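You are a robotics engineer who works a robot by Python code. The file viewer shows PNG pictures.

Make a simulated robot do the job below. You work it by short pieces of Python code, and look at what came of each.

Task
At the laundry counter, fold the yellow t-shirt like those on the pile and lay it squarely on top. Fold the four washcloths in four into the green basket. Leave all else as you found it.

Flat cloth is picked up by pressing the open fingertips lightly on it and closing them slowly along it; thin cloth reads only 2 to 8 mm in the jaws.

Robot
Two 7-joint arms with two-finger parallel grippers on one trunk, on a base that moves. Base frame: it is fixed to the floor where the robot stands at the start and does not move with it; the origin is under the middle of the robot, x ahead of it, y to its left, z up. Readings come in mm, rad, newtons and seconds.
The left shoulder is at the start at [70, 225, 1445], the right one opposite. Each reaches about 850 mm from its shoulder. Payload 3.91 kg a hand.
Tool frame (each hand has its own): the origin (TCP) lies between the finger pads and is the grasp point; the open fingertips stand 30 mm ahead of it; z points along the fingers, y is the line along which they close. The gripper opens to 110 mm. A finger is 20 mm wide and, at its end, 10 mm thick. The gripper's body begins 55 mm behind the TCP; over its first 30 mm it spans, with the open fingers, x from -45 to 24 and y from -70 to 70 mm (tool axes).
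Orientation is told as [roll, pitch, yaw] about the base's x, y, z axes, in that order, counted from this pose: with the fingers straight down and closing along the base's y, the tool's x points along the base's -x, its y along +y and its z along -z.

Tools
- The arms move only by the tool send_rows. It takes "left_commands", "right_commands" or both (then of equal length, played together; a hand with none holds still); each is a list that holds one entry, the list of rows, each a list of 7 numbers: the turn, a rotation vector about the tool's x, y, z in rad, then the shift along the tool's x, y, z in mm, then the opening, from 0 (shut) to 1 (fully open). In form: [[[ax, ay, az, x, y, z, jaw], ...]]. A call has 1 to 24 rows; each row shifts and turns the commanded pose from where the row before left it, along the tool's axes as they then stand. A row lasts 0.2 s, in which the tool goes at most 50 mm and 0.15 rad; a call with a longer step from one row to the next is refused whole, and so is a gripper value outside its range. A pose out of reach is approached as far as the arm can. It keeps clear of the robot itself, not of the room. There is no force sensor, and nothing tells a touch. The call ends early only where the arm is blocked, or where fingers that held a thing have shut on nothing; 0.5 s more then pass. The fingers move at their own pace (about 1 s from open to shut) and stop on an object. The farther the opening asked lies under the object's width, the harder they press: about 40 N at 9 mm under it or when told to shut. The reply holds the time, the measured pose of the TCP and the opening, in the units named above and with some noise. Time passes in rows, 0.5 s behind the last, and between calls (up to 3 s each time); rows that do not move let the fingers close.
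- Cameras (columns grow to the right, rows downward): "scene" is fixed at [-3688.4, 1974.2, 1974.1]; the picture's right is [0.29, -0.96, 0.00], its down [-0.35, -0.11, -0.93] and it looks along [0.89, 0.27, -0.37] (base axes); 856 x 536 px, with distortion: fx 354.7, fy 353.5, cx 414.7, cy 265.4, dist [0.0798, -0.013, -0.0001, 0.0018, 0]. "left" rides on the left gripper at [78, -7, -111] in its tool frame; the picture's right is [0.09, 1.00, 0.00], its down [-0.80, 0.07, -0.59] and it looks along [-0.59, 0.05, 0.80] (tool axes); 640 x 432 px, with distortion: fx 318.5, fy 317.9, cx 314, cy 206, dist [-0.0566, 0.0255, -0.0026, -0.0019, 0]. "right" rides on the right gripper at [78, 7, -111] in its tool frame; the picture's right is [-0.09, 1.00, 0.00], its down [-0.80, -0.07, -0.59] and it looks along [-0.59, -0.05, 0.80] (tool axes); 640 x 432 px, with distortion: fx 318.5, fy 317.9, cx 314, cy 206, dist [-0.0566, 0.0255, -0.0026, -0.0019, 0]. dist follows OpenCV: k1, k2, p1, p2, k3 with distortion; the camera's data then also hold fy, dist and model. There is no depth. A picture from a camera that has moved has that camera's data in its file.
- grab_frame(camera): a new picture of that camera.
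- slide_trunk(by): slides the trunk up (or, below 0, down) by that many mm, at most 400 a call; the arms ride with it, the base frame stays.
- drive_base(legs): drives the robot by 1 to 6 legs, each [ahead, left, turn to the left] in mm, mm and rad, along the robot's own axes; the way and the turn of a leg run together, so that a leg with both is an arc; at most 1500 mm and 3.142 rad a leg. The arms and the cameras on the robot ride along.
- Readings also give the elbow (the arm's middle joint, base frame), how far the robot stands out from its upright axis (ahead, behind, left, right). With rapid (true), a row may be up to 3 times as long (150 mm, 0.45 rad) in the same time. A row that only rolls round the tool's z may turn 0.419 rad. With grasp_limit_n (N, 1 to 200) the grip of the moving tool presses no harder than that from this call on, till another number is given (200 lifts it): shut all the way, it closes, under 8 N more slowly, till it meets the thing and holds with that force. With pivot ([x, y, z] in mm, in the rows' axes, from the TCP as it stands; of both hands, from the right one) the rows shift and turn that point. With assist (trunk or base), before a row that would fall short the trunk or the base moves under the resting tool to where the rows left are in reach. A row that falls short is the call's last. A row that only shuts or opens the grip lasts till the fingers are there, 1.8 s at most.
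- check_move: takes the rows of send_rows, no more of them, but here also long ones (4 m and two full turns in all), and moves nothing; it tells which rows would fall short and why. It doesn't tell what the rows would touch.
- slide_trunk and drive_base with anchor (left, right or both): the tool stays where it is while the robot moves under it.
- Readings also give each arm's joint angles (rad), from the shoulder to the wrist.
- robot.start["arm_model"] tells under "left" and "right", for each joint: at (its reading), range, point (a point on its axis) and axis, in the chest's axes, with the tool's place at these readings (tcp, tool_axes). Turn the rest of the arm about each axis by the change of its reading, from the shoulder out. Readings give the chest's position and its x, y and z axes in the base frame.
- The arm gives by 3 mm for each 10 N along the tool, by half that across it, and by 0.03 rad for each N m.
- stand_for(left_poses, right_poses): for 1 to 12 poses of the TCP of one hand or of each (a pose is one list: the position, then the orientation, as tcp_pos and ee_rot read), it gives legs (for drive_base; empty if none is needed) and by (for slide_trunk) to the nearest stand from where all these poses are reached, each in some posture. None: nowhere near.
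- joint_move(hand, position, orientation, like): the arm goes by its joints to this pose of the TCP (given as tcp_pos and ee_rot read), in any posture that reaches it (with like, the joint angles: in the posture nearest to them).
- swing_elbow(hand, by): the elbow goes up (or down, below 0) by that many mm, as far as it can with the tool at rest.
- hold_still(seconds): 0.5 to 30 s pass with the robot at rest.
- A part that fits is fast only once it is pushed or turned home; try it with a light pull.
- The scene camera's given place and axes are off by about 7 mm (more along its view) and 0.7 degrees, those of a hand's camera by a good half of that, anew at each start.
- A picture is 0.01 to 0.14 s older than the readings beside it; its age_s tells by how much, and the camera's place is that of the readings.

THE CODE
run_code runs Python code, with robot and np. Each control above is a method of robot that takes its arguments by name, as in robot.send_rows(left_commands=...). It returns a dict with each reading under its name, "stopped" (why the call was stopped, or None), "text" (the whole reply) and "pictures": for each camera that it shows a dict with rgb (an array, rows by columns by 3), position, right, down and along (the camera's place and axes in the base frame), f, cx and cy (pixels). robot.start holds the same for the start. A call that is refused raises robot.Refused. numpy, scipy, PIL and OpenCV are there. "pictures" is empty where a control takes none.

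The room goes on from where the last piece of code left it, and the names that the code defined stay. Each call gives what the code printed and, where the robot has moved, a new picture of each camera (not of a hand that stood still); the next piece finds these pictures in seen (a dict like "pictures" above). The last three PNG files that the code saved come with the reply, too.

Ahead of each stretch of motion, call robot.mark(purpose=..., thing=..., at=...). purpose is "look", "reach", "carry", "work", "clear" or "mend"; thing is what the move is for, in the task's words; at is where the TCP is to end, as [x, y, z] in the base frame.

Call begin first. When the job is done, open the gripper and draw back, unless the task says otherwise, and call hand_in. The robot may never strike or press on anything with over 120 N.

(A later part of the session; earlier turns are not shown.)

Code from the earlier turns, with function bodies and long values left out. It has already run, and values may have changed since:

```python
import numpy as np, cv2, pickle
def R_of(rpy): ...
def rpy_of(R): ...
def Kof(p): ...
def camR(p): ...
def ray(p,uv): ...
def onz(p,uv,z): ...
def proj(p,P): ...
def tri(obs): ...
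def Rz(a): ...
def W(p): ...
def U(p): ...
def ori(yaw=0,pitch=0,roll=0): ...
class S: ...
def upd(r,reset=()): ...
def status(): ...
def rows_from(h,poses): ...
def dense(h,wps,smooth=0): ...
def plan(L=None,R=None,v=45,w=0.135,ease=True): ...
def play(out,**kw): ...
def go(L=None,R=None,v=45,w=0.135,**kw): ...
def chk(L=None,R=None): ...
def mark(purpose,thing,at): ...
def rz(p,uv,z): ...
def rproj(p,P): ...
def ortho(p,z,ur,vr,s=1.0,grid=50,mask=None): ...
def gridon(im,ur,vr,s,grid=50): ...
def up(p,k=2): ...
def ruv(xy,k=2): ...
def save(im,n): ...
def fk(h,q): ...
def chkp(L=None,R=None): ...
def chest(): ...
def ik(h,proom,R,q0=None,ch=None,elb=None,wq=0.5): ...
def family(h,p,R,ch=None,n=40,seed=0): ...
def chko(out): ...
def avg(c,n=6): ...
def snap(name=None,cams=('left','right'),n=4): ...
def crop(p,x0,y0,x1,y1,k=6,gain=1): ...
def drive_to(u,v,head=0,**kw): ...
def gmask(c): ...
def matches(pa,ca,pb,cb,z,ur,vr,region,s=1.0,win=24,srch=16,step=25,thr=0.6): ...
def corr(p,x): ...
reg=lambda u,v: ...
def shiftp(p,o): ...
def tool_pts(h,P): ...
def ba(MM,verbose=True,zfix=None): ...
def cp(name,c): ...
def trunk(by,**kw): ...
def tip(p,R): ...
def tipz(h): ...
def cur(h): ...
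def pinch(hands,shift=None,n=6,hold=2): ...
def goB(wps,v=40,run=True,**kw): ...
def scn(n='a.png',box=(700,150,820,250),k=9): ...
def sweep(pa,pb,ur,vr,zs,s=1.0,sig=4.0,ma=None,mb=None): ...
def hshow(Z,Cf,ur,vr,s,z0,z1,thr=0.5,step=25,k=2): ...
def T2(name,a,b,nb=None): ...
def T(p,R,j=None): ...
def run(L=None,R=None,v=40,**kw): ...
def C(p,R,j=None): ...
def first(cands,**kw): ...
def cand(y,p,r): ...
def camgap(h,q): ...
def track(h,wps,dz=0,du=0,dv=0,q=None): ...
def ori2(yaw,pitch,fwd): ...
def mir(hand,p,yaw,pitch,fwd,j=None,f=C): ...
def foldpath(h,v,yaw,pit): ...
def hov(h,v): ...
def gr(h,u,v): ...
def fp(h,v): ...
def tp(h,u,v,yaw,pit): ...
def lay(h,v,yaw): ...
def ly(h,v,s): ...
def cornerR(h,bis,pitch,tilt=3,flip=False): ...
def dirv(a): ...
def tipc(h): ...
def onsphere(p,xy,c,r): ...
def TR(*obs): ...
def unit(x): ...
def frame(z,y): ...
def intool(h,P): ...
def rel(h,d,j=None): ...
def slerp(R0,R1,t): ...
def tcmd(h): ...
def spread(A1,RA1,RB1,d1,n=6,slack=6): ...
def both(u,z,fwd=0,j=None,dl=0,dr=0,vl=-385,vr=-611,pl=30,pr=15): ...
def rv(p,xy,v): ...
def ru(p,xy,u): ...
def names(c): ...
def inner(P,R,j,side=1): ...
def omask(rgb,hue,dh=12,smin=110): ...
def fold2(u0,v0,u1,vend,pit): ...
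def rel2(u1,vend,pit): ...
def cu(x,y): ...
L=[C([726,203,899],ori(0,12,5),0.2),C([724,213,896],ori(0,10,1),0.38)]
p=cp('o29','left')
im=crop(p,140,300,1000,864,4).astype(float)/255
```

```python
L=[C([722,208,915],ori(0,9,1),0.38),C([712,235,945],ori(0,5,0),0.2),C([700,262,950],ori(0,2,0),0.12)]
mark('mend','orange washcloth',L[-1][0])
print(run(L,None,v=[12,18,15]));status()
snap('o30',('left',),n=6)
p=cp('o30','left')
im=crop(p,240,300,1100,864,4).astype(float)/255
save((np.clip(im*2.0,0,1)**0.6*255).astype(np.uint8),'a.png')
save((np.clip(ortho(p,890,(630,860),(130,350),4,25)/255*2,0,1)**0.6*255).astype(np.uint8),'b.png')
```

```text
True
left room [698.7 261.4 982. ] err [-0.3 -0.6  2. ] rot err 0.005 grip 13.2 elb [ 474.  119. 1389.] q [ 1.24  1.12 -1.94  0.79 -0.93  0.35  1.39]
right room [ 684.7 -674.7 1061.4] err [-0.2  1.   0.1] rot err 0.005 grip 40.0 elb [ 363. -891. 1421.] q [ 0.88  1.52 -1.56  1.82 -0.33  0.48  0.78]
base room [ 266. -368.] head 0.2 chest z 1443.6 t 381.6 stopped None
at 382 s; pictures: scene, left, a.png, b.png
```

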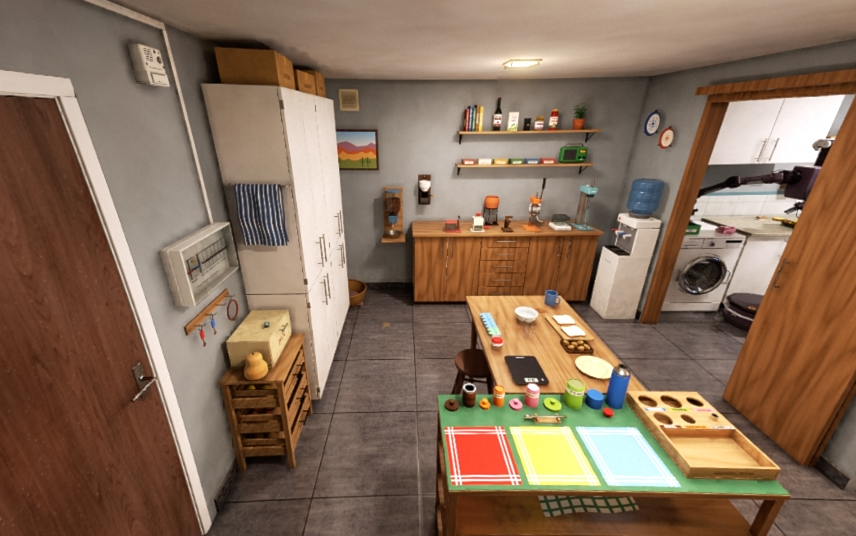

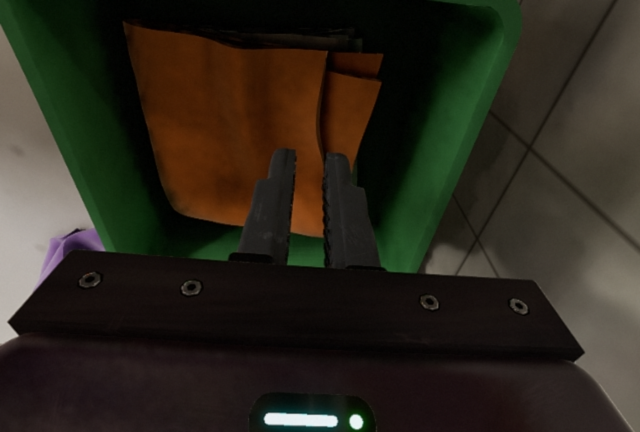

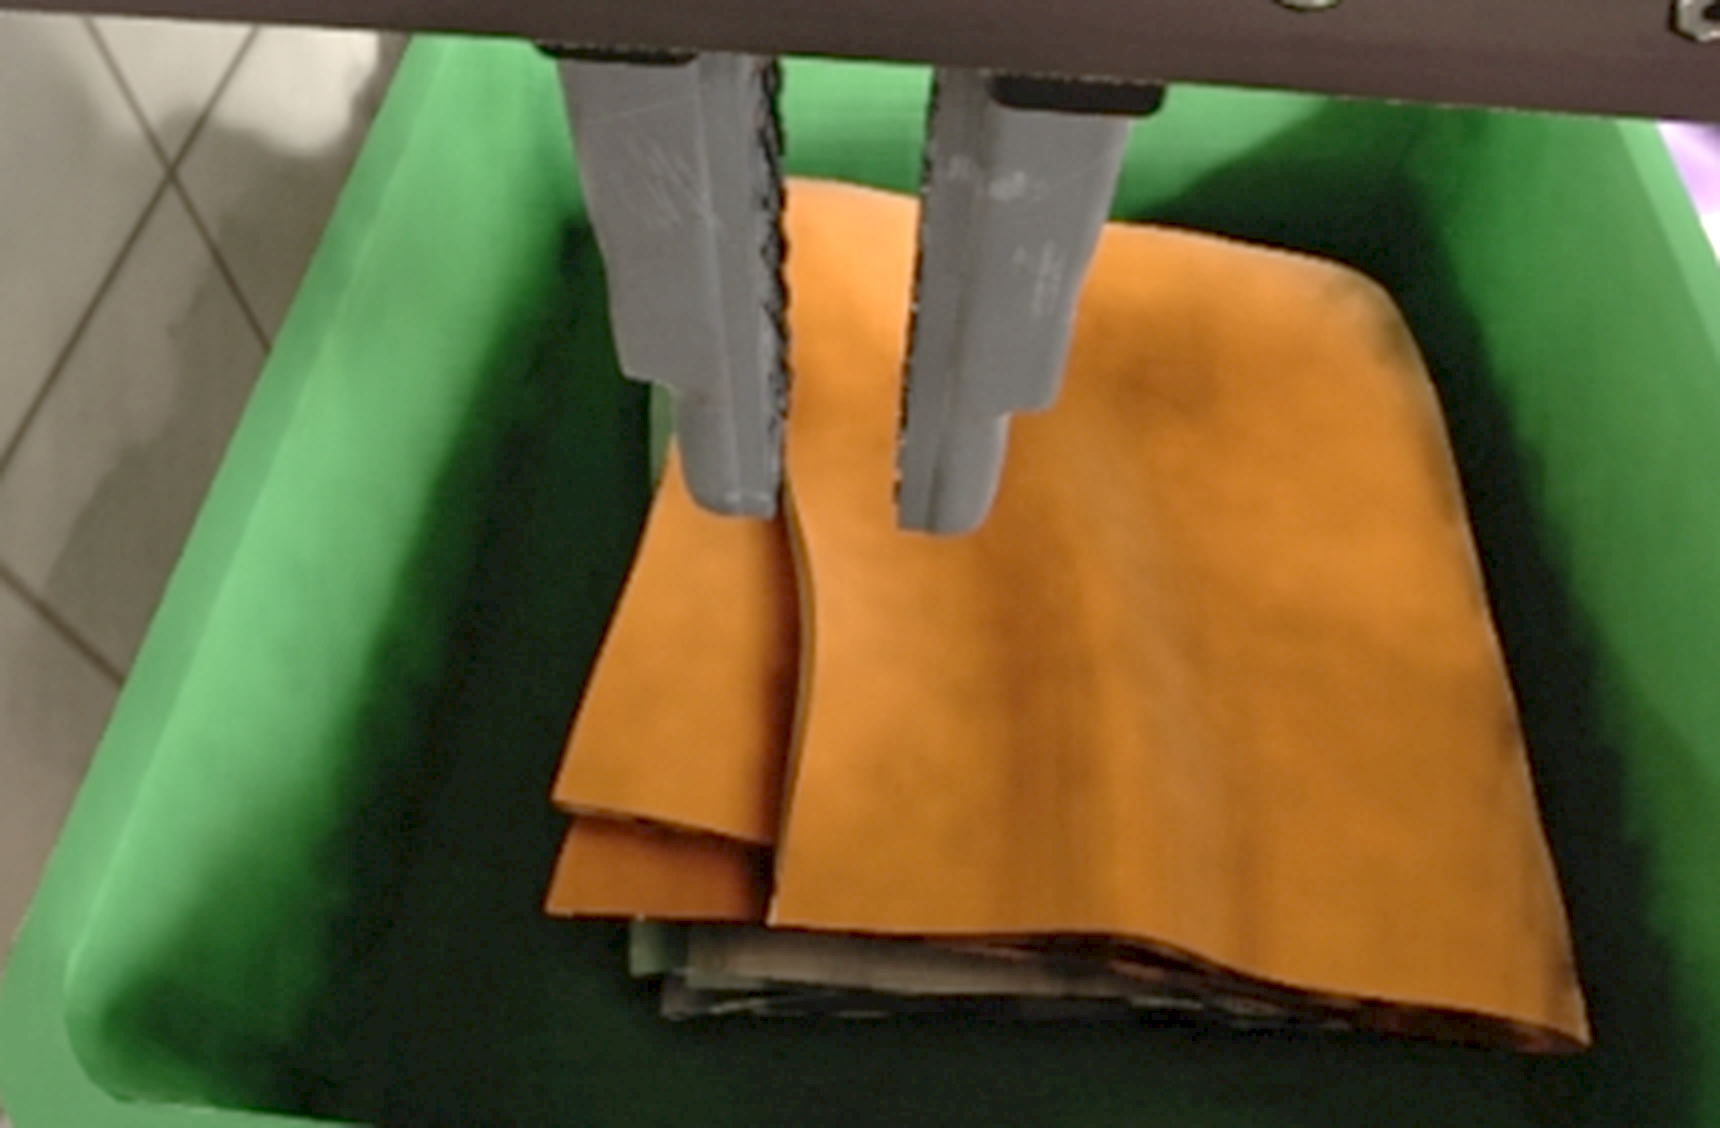

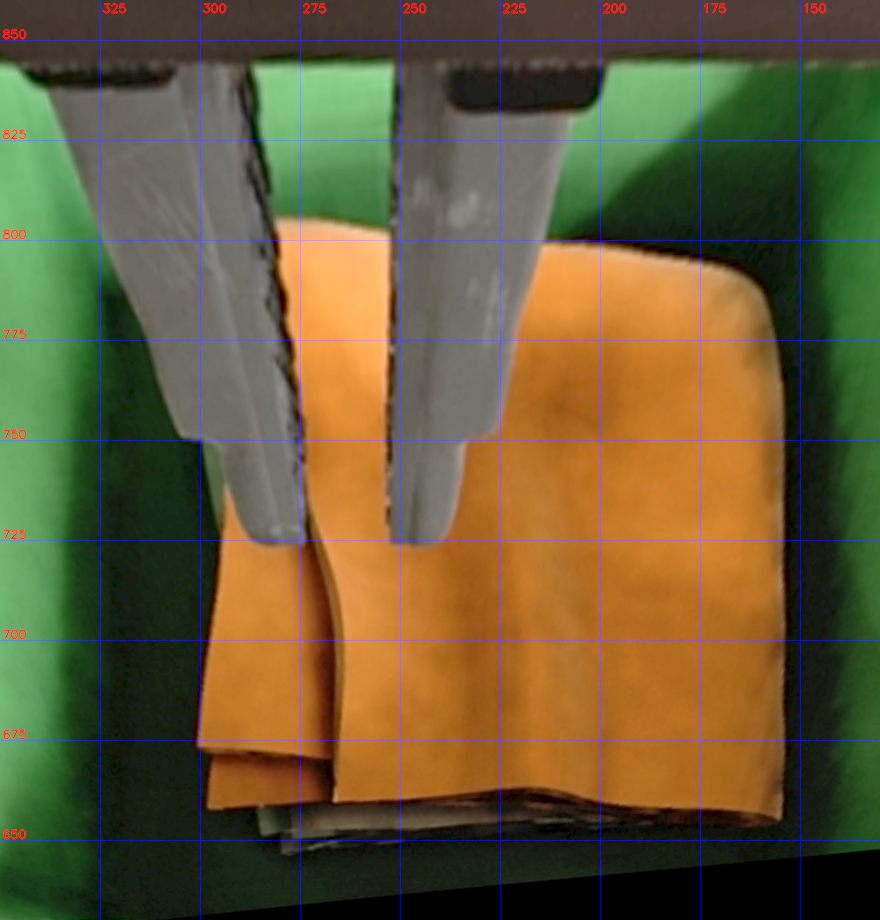

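```python
L=[C([690,251,900],ori(0,0,0),0.),C([689,250,882],ori(0,0,0),0.)]
print(run(L,None,v=[18,6]));print(tipc('left'),tipc('left')-tcmd('left'))
snap('o31',('left',),n=4)
p=cp('o31','left')
im=crop(p,240,300,1100,864,3).astype(float)/255
save((np.clip(im*2.0,0,1)**0.6*255).astype(np.uint8),'a.png')
```

```text
True
[688.55102974 250.05800509 885.200195  ] [-0.44897026  0.05800509  3.200195  ]
at 383 s; pictures: scene, left, a.png
```

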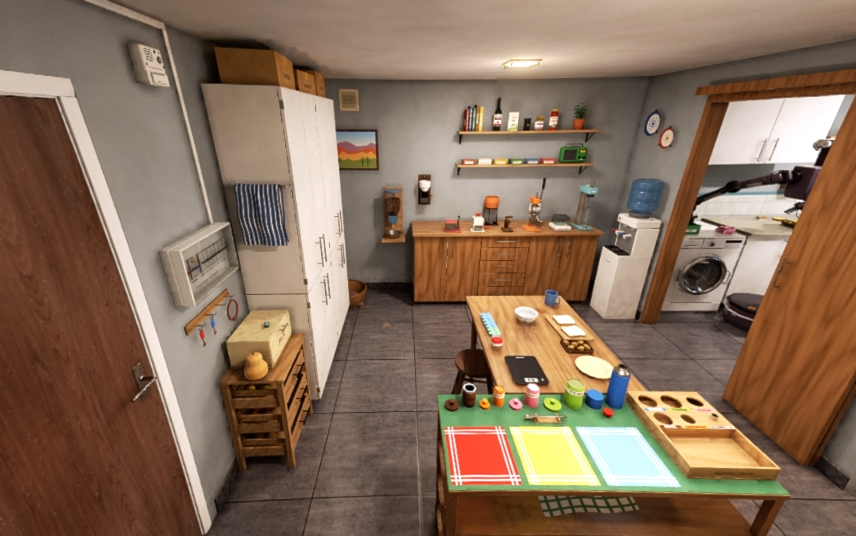

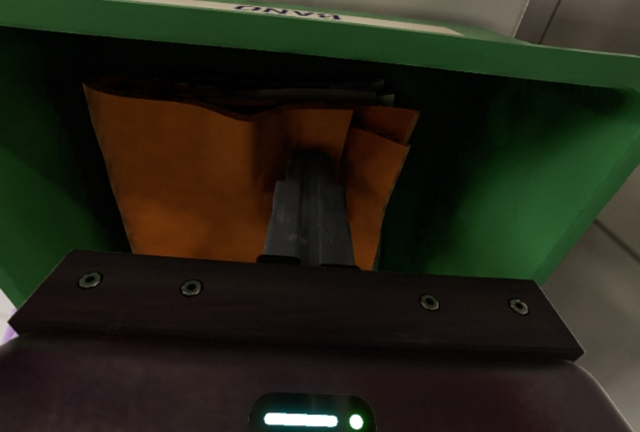

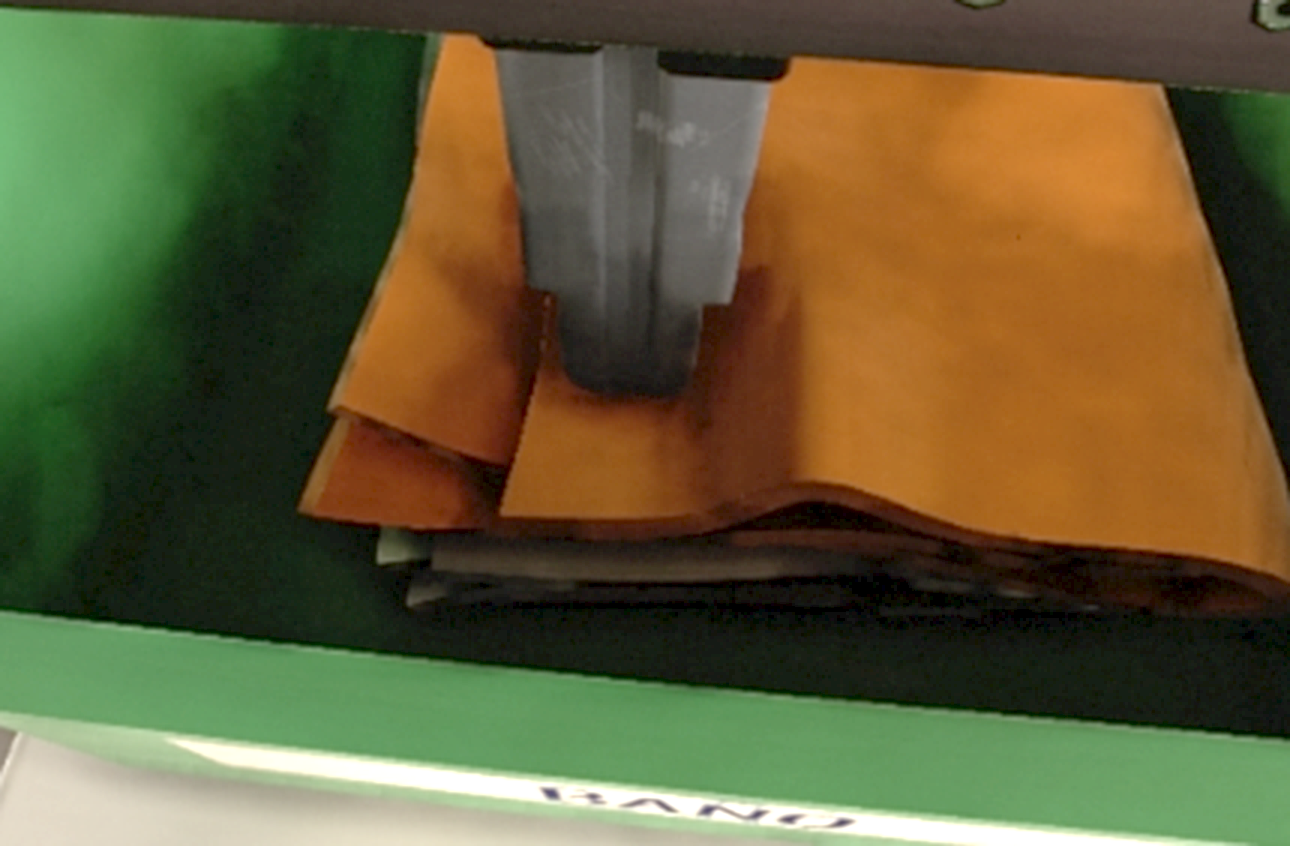

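```python
L=[C([689,253,884.5],ori(0,0,0),0.),C([689,271,884.5],ori(0,0,0),0.)]
print(run(L,None,v=[3,5]));print(tipc('left'),tipc('left')-tcmd('left'))
snap('o32',('left',),n=4)
p=cp('o32','left')
im=crop(p,300,300,1240,864,3).astype(float)/255
save((np.clip(im*2.0,0,1)**0.6*255).astype(np.uint8),'a.png')
save((np.clip(ortho(p,886,(630,780),(130,350),4,25)/255*2,0,1)**0.6*255).astype(np.uint8),'b.png')
```

```text
True
[688.98993261 268.6884079  886.70012   ] [-0.01006739 -2.3115921   2.20012   ]
at 385 s; pictures: scene, left, a.png, b.png
```

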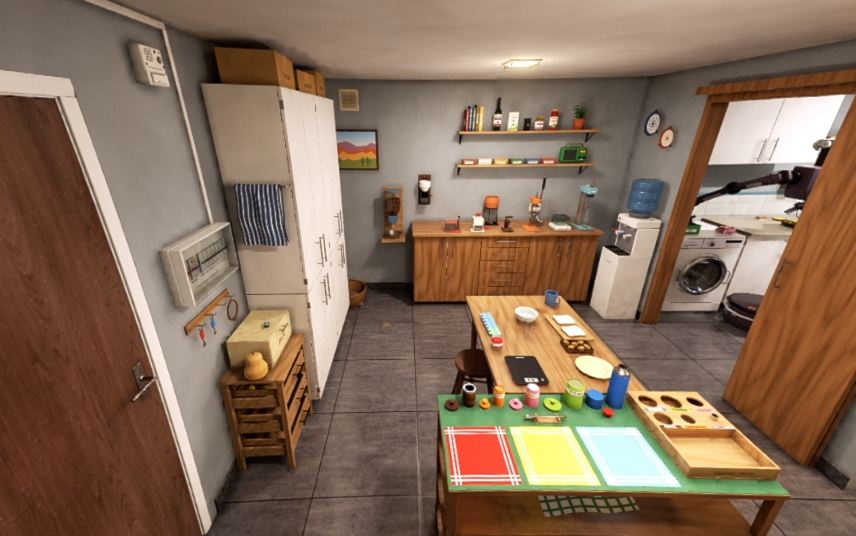

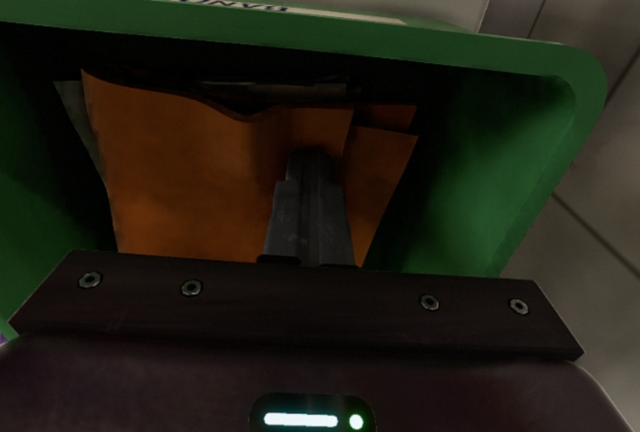

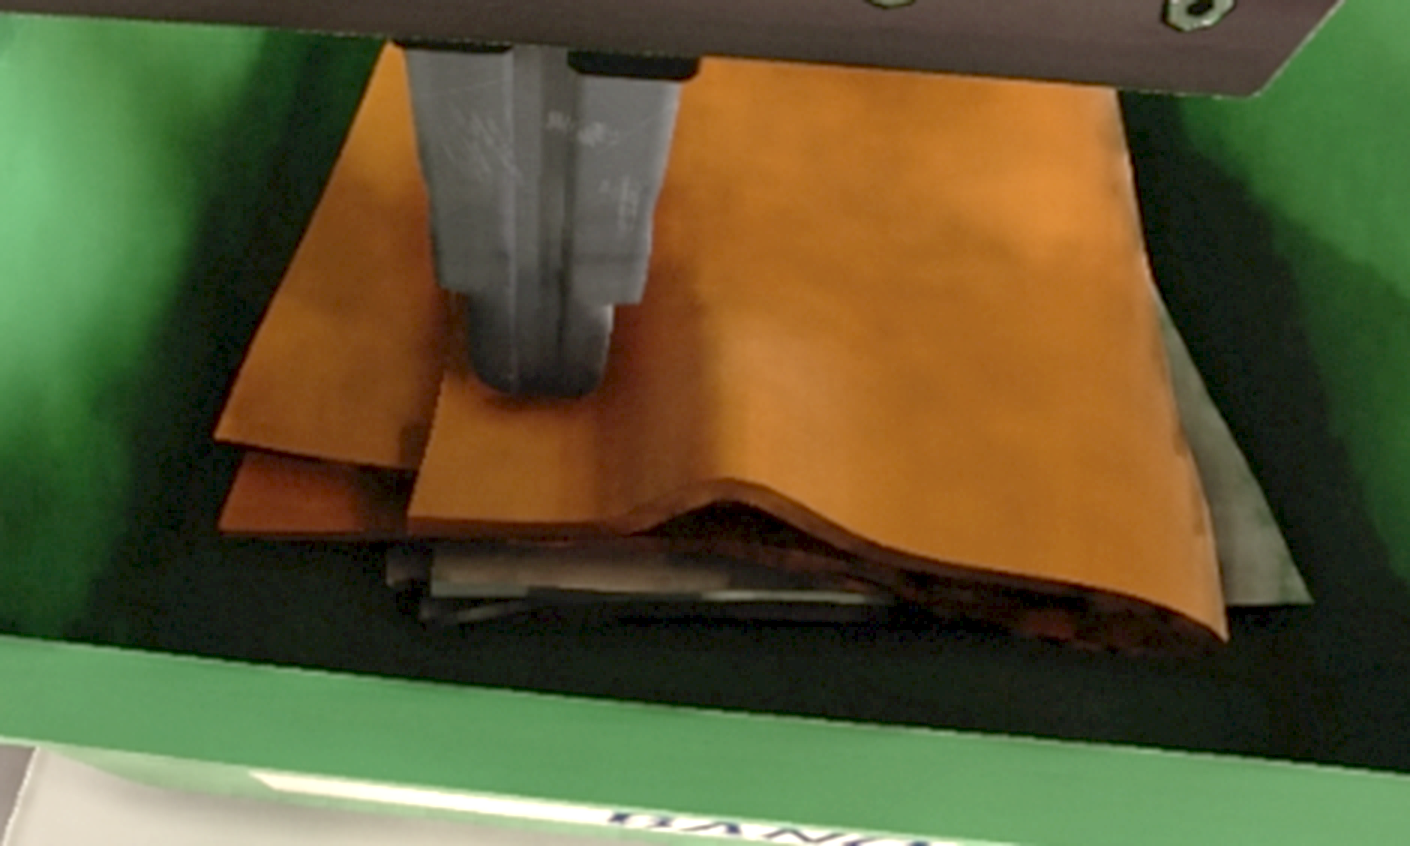

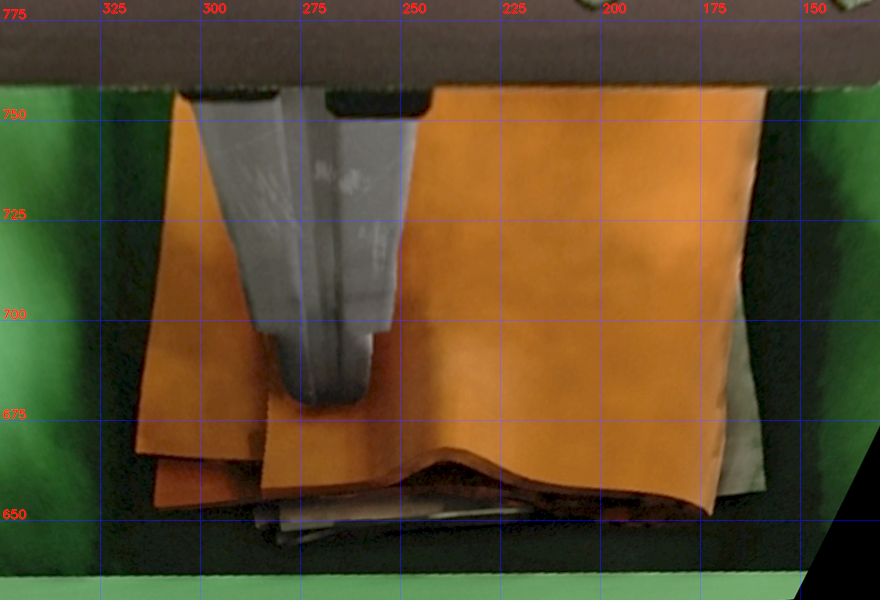

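```python
for pit in(8,15,22):
  for dz in(0,-80,-130):
    Rg=ori(-14,pit,-3)
    print(pit,dz,end=' ');track('left',[C([893,146,853],Rg,0.38)],dz=dz)
p=cp('o18','left');print(rz(p,ruv((184,497)),854),rz(p,ruv((238,465)),854),rz(p,ruv((215,540)),854))
```

```text
8 0    left [889. 149. 883.] [ 1.    0.46 -2.57  0.11 -0.13  0.75  2.11] err 46.7 elb [ 286.  347. -161.] cam 148
8 -80    left [889. 149. 883.] [ 1.13  0.47 -2.57  0.1  -0.29  0.93  1.97] err 17.4 elb [ 304.  352. -130.] cam 144
8 -130    left [889. 149. 883.] [ 1.23  0.48 -2.57  0.12 -0.47  1.01  1.83] err 5.2 elb [ 315.  353. -105.] cam 145
15 0    left [886. 149. 882.] [ 0.97  0.49 -2.55  0.12 -0.    0.71  2.16] err 36.4 elb [ 279.  355. -164.] cam 149
15 -80    left [886. 149. 882.] [ 1.1   0.52 -2.57  0.11 -0.09  0.91  2.1 ] err 4.1 elb [ 295.  363. -135.] cam 141
15 -130    left [886. 149. 882.] [ 1.28  0.59 -2.24  0.27 -0.66  0.77  1.53] err 0.0 elb [309. 377. -84.] cam 162
22 0    left [882. 150. 881.] [ 0.93  0.52 -2.36  0.12 -0.    0.66  2.02] err 28.8 elb [ 272.  360. -169.] cam 154
22 -80    left [882. 150. 881.] [ 1.12  0.59 -2.12  0.22 -0.42  0.73  1.58] err 0.0 elb [ 293.  377. -121.] cam 161
22 -130    left [882. 150. 881.] [ 1.28  0.78 -1.94  0.54 -0.68  0.52  1.38] err 0.0 elb [279. 423. -70.] cam 170
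[[897.22986703 161.78819477 854.        ]] [[919.98395444 131.81250627 854.        ]] [[853.6611444  133.38815241 854.        ]]
at 385 s; pictures: none, as the robot has not moved
```

```python
track('left',[C([893,146,853],ori(-14,8,-3),0.38)],dz=-200);track('right',[C(tcmd('right'),S.cmd['right'][1])],dz=-200)
L=[C([689,268,915],ori(0,0,0),0.1),C([715,245,970],ori(-4,4,0),0.38),C([790,195,985],ori(-10,8,-2),0.38)]
mark('reach','purple washcloth',[889,149,883])
print(run(L,None,v=[18,30,35]))
r=trunk(-200,anchor='both');print(r['text'][:300]);status()
snap('p1',('left',),n=4)
p=cp('p1','left');save(np.clip(up(p)*1.3,0,255).astype(np.uint8),'a.png')
```

```text
left [889. 149. 883.] [ 1.45  0.54 -2.49  0.29 -0.81  0.94  1.55] err 0.0 elb [325. 367. -45.] cam 156
   right [ 685. -676. 1061.] [ 1.11  1.78 -1.19  2.09 -0.75  0.61  1.03] err 0.0 elb [  29. -524.   26.] cam 175
True
clock: 390.7
left_tcp_pos: [679.4, 440.8, 1017.6]
left_ee_rot: [-0.028, -0.141, 0.161]
left_grip_width: 42.1
left_joint angles: [1.859, 1.148, -1.913, 0.993, -1.44, 0.213, 1.246]
left_elbow: [406.0, 271.0, 1279.0]
right_tcp_pos: [866.9, -415.9, 1062.3]
right_ee_rot: [0.005, -0.874, 1.442]
right_grip
left room [ 785.9  195.6 1017.6] err [0. 0. 0.] rot err 0.0 grip 42.1 elb [ 472.  124. 1279.] q [ 1.86  1.15 -1.91  0.99 -1.44  0.21  1.25]
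right room [ 684.3 -675.5 1062.3] err [0. 0. 0.] rot err 0.0 grip 40.0 elb [ 294. -889. 1269.] q [ 1.19  1.79 -1.26  2.1  -0.76  0.61  1.02]
base room [ 266. -368.] head 0.2 chest z 1245.6 t 390.7 stopped None
at 391 s; pictures: scene, left, a.png
```

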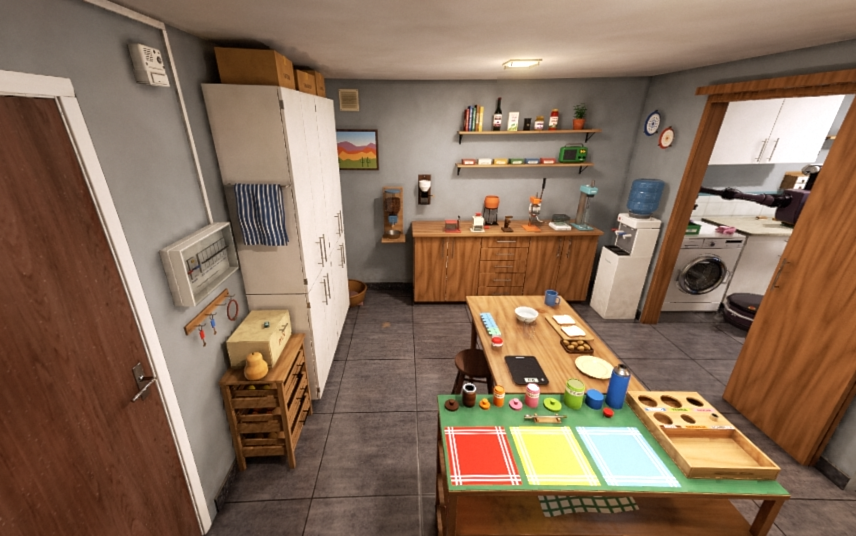

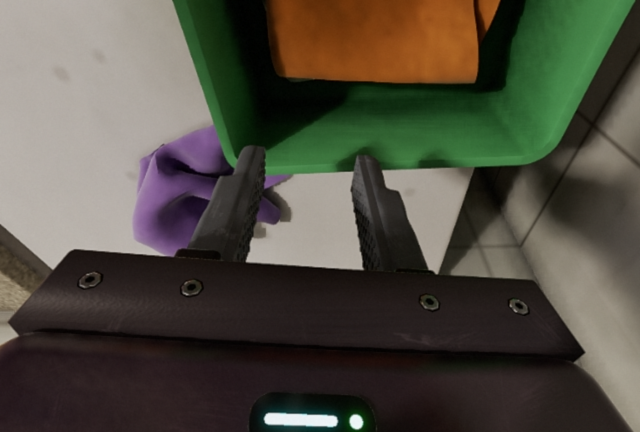

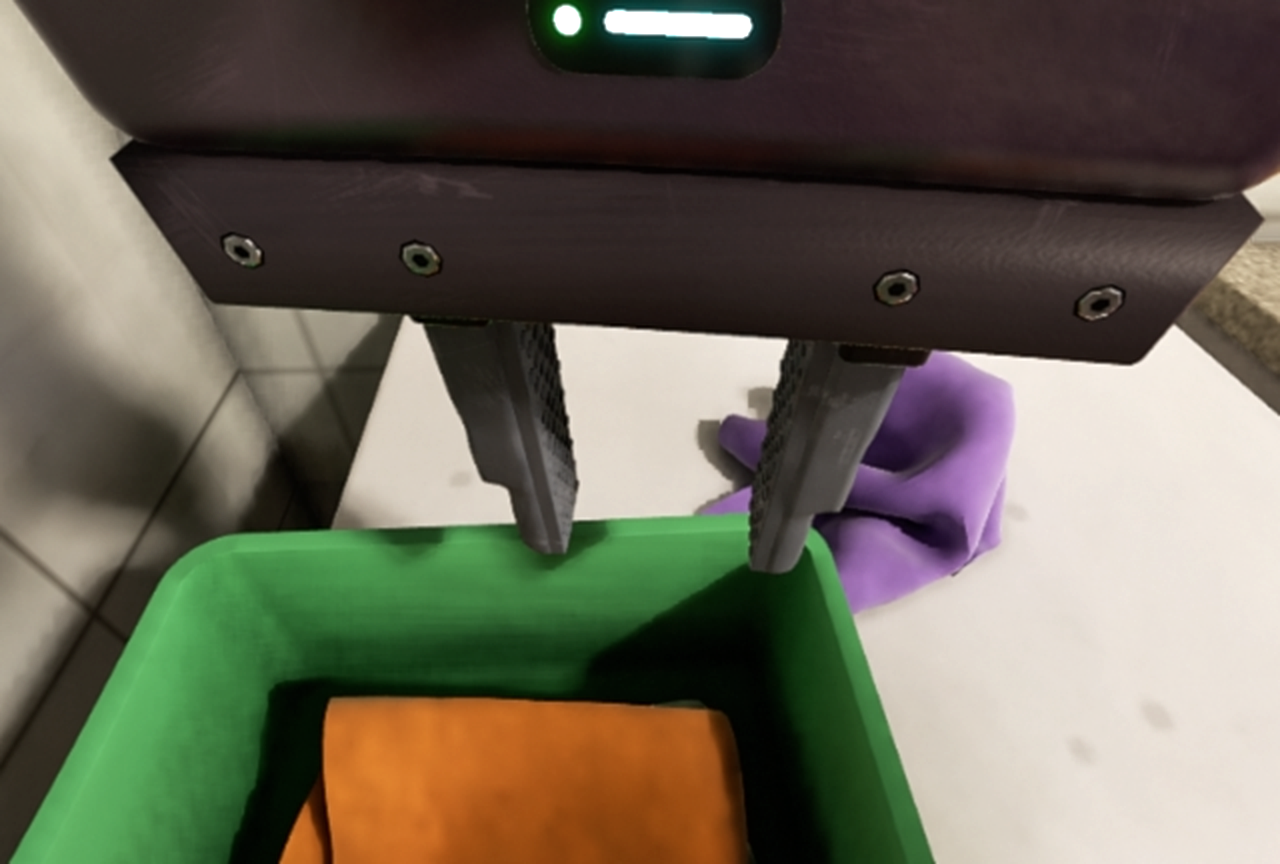

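```python
Rg=ori(-10,8,-3)
L=[inner([868,140,975],Rg,0.38),inner([890,128,915],Rg,0.38),inner([891.5,126.5,866],Rg,0.38),inner([891.5,126.5,851.5],Rg,0.38)]
print(run(L,None,v=[35,30,20,8]));status();print(tipc('left'),tipc('left')-tcmd('left'))
snap('p2',('left',),n=3)
p=cp('p2','left');save(np.clip(up(p)*1.2,0,255).astype(np.uint8),'a.png')
```

```text
True
left room [892.  148.4 882.4] err [ 0.6 -0.9  2.3] rot err 0.009 grip 42.2 elb [ 596.    0. 1197.] q [ 1.45  0.54 -2.46  0.28 -0.84  0.92  1.59]
right room [ 683.4 -676.9 1061.6] err [-0.9 -1.4 -0.7] rot err 0.002 grip 40.0 elb [ 293. -889. 1269.] q [ 1.19  1.8  -1.26  2.1  -0.76  0.61  1.02]
base room [ 266. -368.] head 0.2 chest z 1244.8 t 393.3 stopped None
[895.80631593 145.85623715 852.74877188] [ 0.53212497 -1.17160276  2.33194837]
at 393 s; pictures: scene, left, a.png
```

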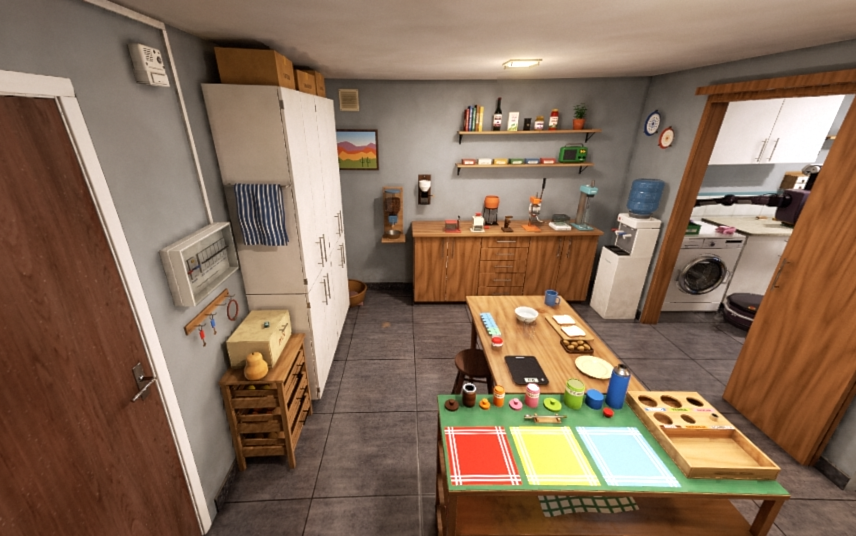

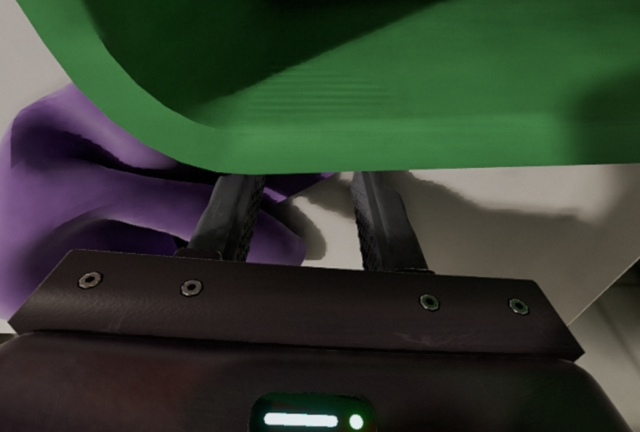

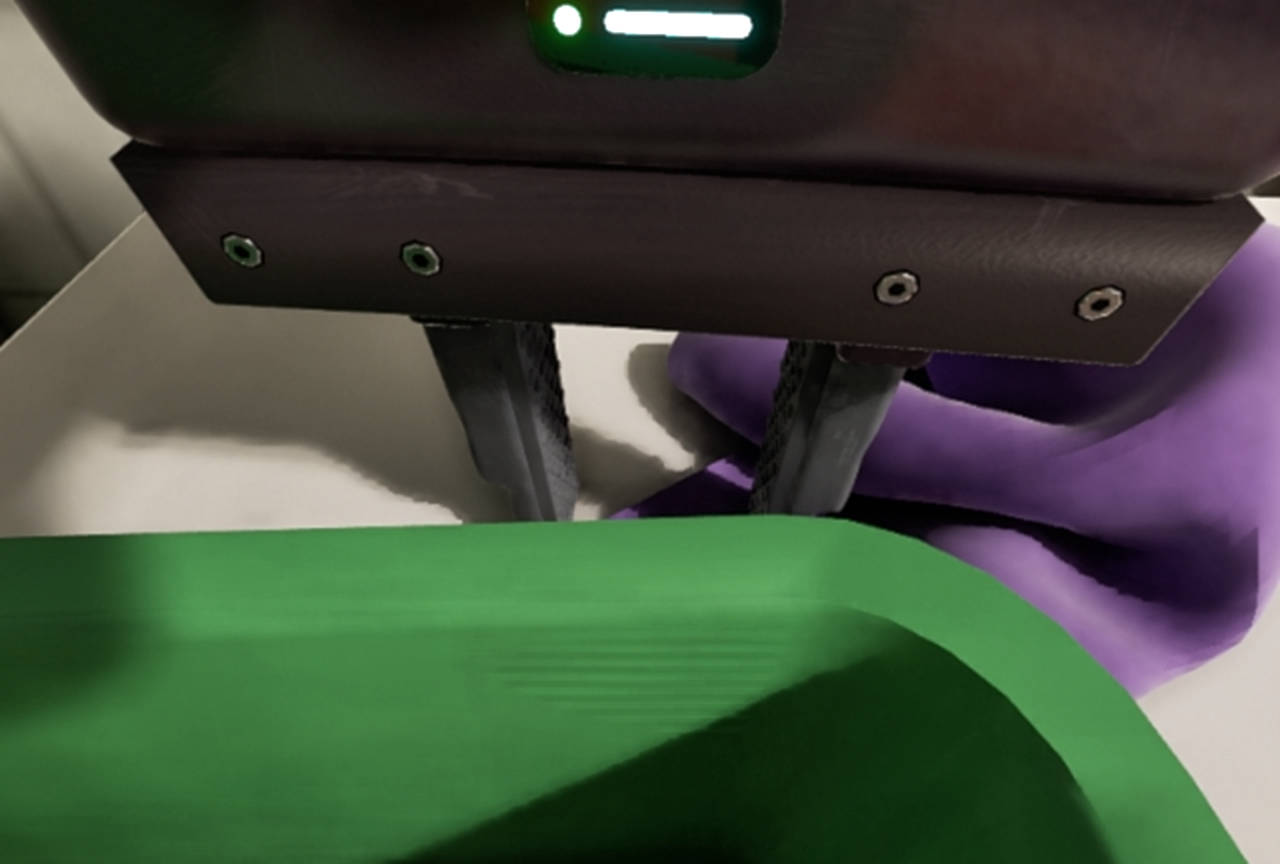

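```python
d=-U(Rg[:,1]);d[2]=0
mark('work','purple washcloth',cur('left')+d*17)
pinch(['left'],{'left':d*17+[0,0,0.3]},6);status();print(tipc('left'))
```

```text
left room [889.8 132.8 883.3] err [1.5 0.2 2.9] rot err 0.006 grip 2.8 elb [ 591.   13. 1213.] q [ 1.5   0.59 -2.28  0.41 -0.97  0.72  1.49]
right room [ 684.1 -676.5 1061.3] err [-0.1 -1.  -1. ] rot err 0.0 grip 40.0 elb [ 294. -889. 1268.] q [ 1.19  1.79 -1.26  2.1  -0.76  0.61  1.02]
base room [ 266. -368.] head 0.2 chest z 1244.6 t 394.9 stopped None
[893.74845272 130.45841327 853.65276035]
at 395 s; pictures: scene, left
```

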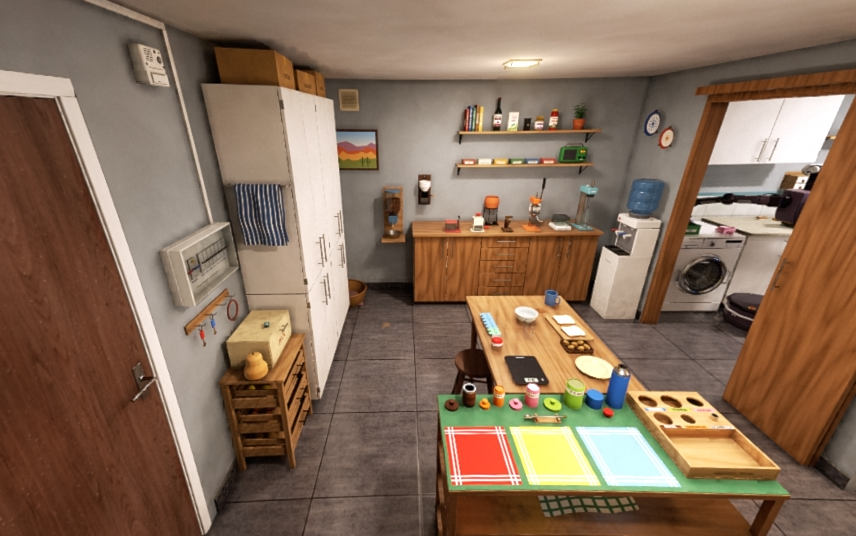

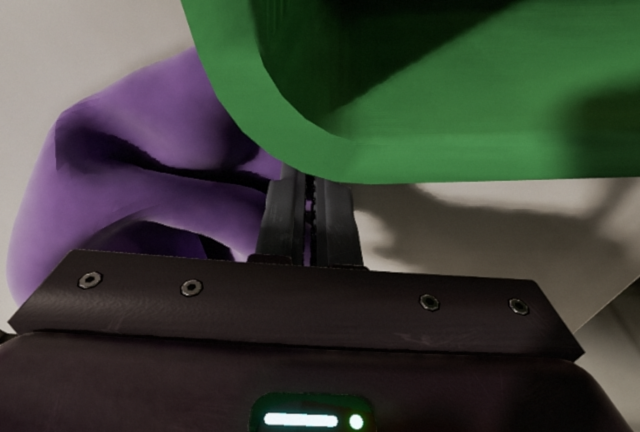

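```python
mark('carry','purple washcloth',[712,-392,1260])
r=trunk(200,anchor='right');status()
L=[C([845,70,1120],ori(-15,8,0)),C([770,10,1200],ori(-22,8,0)),C([705,-70,1278],ori(-30,5,0)),C([700,-280,1277],ori(-42,3,3)),C([715,-385,1262],ori(-48,3,4)),C([715,-392,1232],ori(-48,3,4))]
out=plan(L,None,v=[32,36,36,35,24,12]);t=chko(out);print(len(out['left']),t)
if t.startswith('every'):
    play(out);status()
    _=avg('left',2);snap('p3',n=1)
    save(up(cp('p3','left')),'a.png');save(up(cp('p3','right')),'b.png')
```

```text
left room [ 889.4  132.1 1078.6] err [0. 0. 0.] rot err 0.0 grip 2.7 elb [ 590.   14. 1411.] q [ 1.49  0.6  -2.26  0.41 -0.98  0.7   1.47]
right room [ 684.3 -675.7 1061.3] err [0. 0. 0.] rot err 0.0 grip 40.0 elb [ 361. -891. 1421.] q [ 0.79  1.52 -1.47  1.82 -0.33  0.48  0.78]
base room [ 266. -368.] head 0.2 chest z 1444.2 t 398.4 stopped None
27 every row is in reach
left room [ 710.3 -393.8 1261.5] err [-2.1 -1.6 -0.4] rot err 0.003 grip 2.6 elb [ 589. -128. 1606.] q [ 2.17  0.11 -1.96  1.74 -1.17  0.44  2.35]
right room [ 684.7 -676.9 1060.9] err [ 0.4 -1.2 -0.4] rot err 0.002 grip 40.0 elb [ 362. -891. 1421.] q [ 0.79  1.52 -1.47  1.82 -0.34  0.48  0.78]
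base room [ 266. -368.] head 0.2 chest z 1443.7 t 405.6 stopped None
at 408 s; pictures: scene, left, a.png, b.png
```

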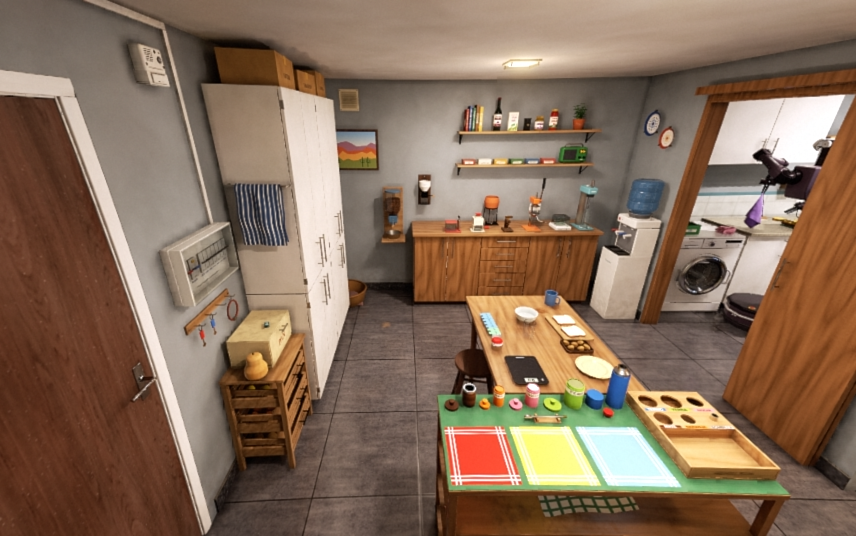

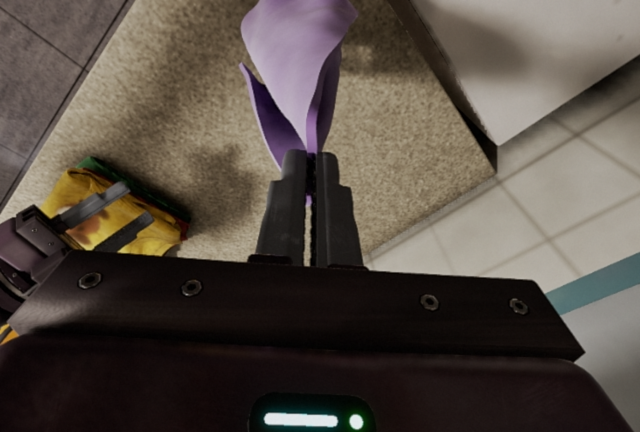

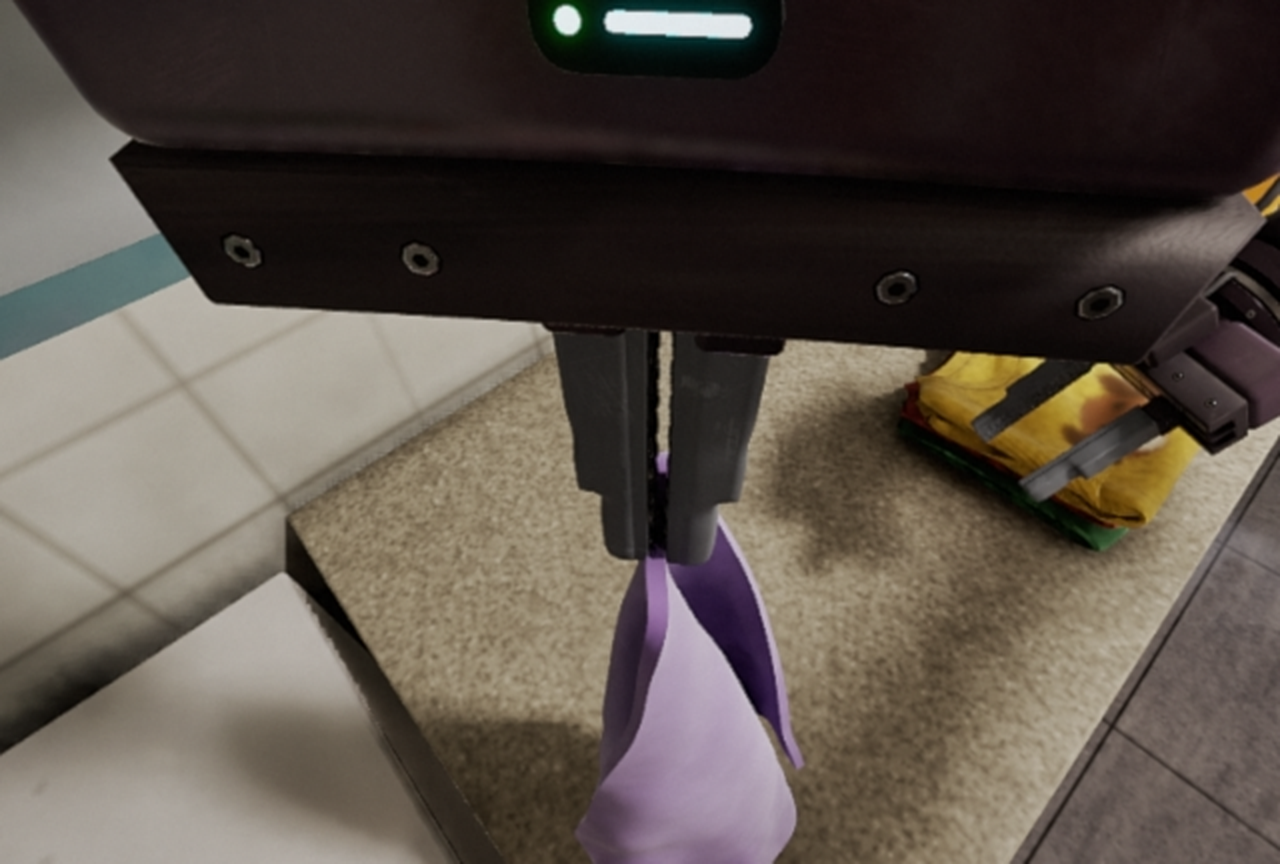

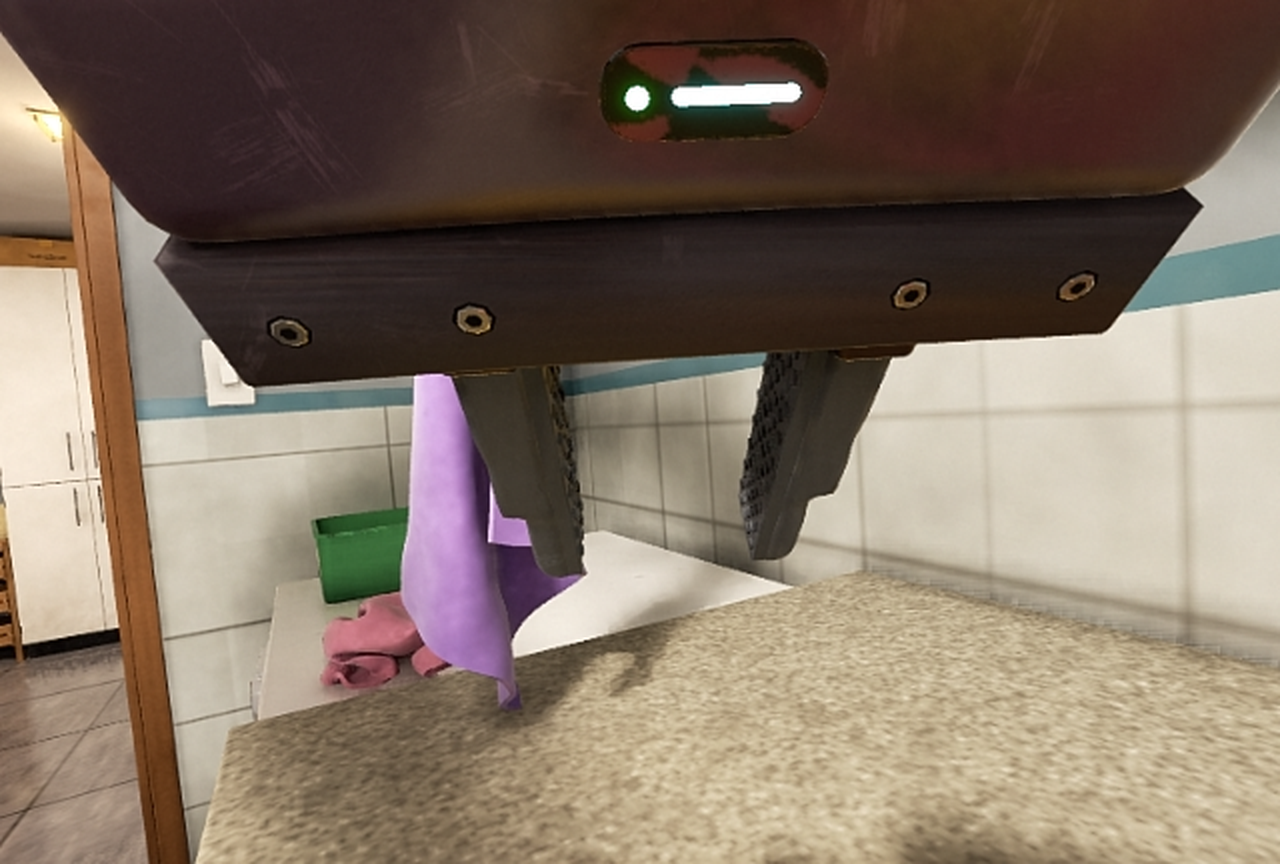

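```python
print(T2('p3',(800,765),(489,543)))
L=[C([722,-392,1234],ori(-34,4,3)),C([725,-392,1231],ori(-20,4,3))]
R=[C([675,-580,1030],ori(48,60),0.3),C([655,-500,1022],ori(28,70),0.28)]
mark('reach','purple washcloth',R[-1][0])
print(run(L,R,v=30));status()
_=avg('left',3)
snap('p4',n=1)
pl,pr=cp('p4','left'),cp('p4','right')
save(np.hstack([crop(pl,540,460,900,864,5),crop(pr,400,400,800,804,5)]),'a.png')
```

```text
(array([ 689. , -439.5, 1006.7]), 16.6)
True
left room [ 719.5 -391.8 1261.6] err [-3.   1.   0.7] rot err 0.006 grip 2.6 elb [ 596. -131. 1593.] q [ 2.11  0.1  -1.92  1.67 -1.25  0.42  2.77]
right room [ 629.9 -513.1 1031.6] err [-0.2  0.1 -0.7] rot err 0.002 grip 32.0 elb [ 378. -853. 1299.] q [ 0.3   1.11 -1.67  2.04  0.88 -0.16  0.68]
base room [ 266. -368.] head 0.2 chest z 1444.0 t 411.1 stopped None
at 413 s; pictures: scene, right, left, a.png
```

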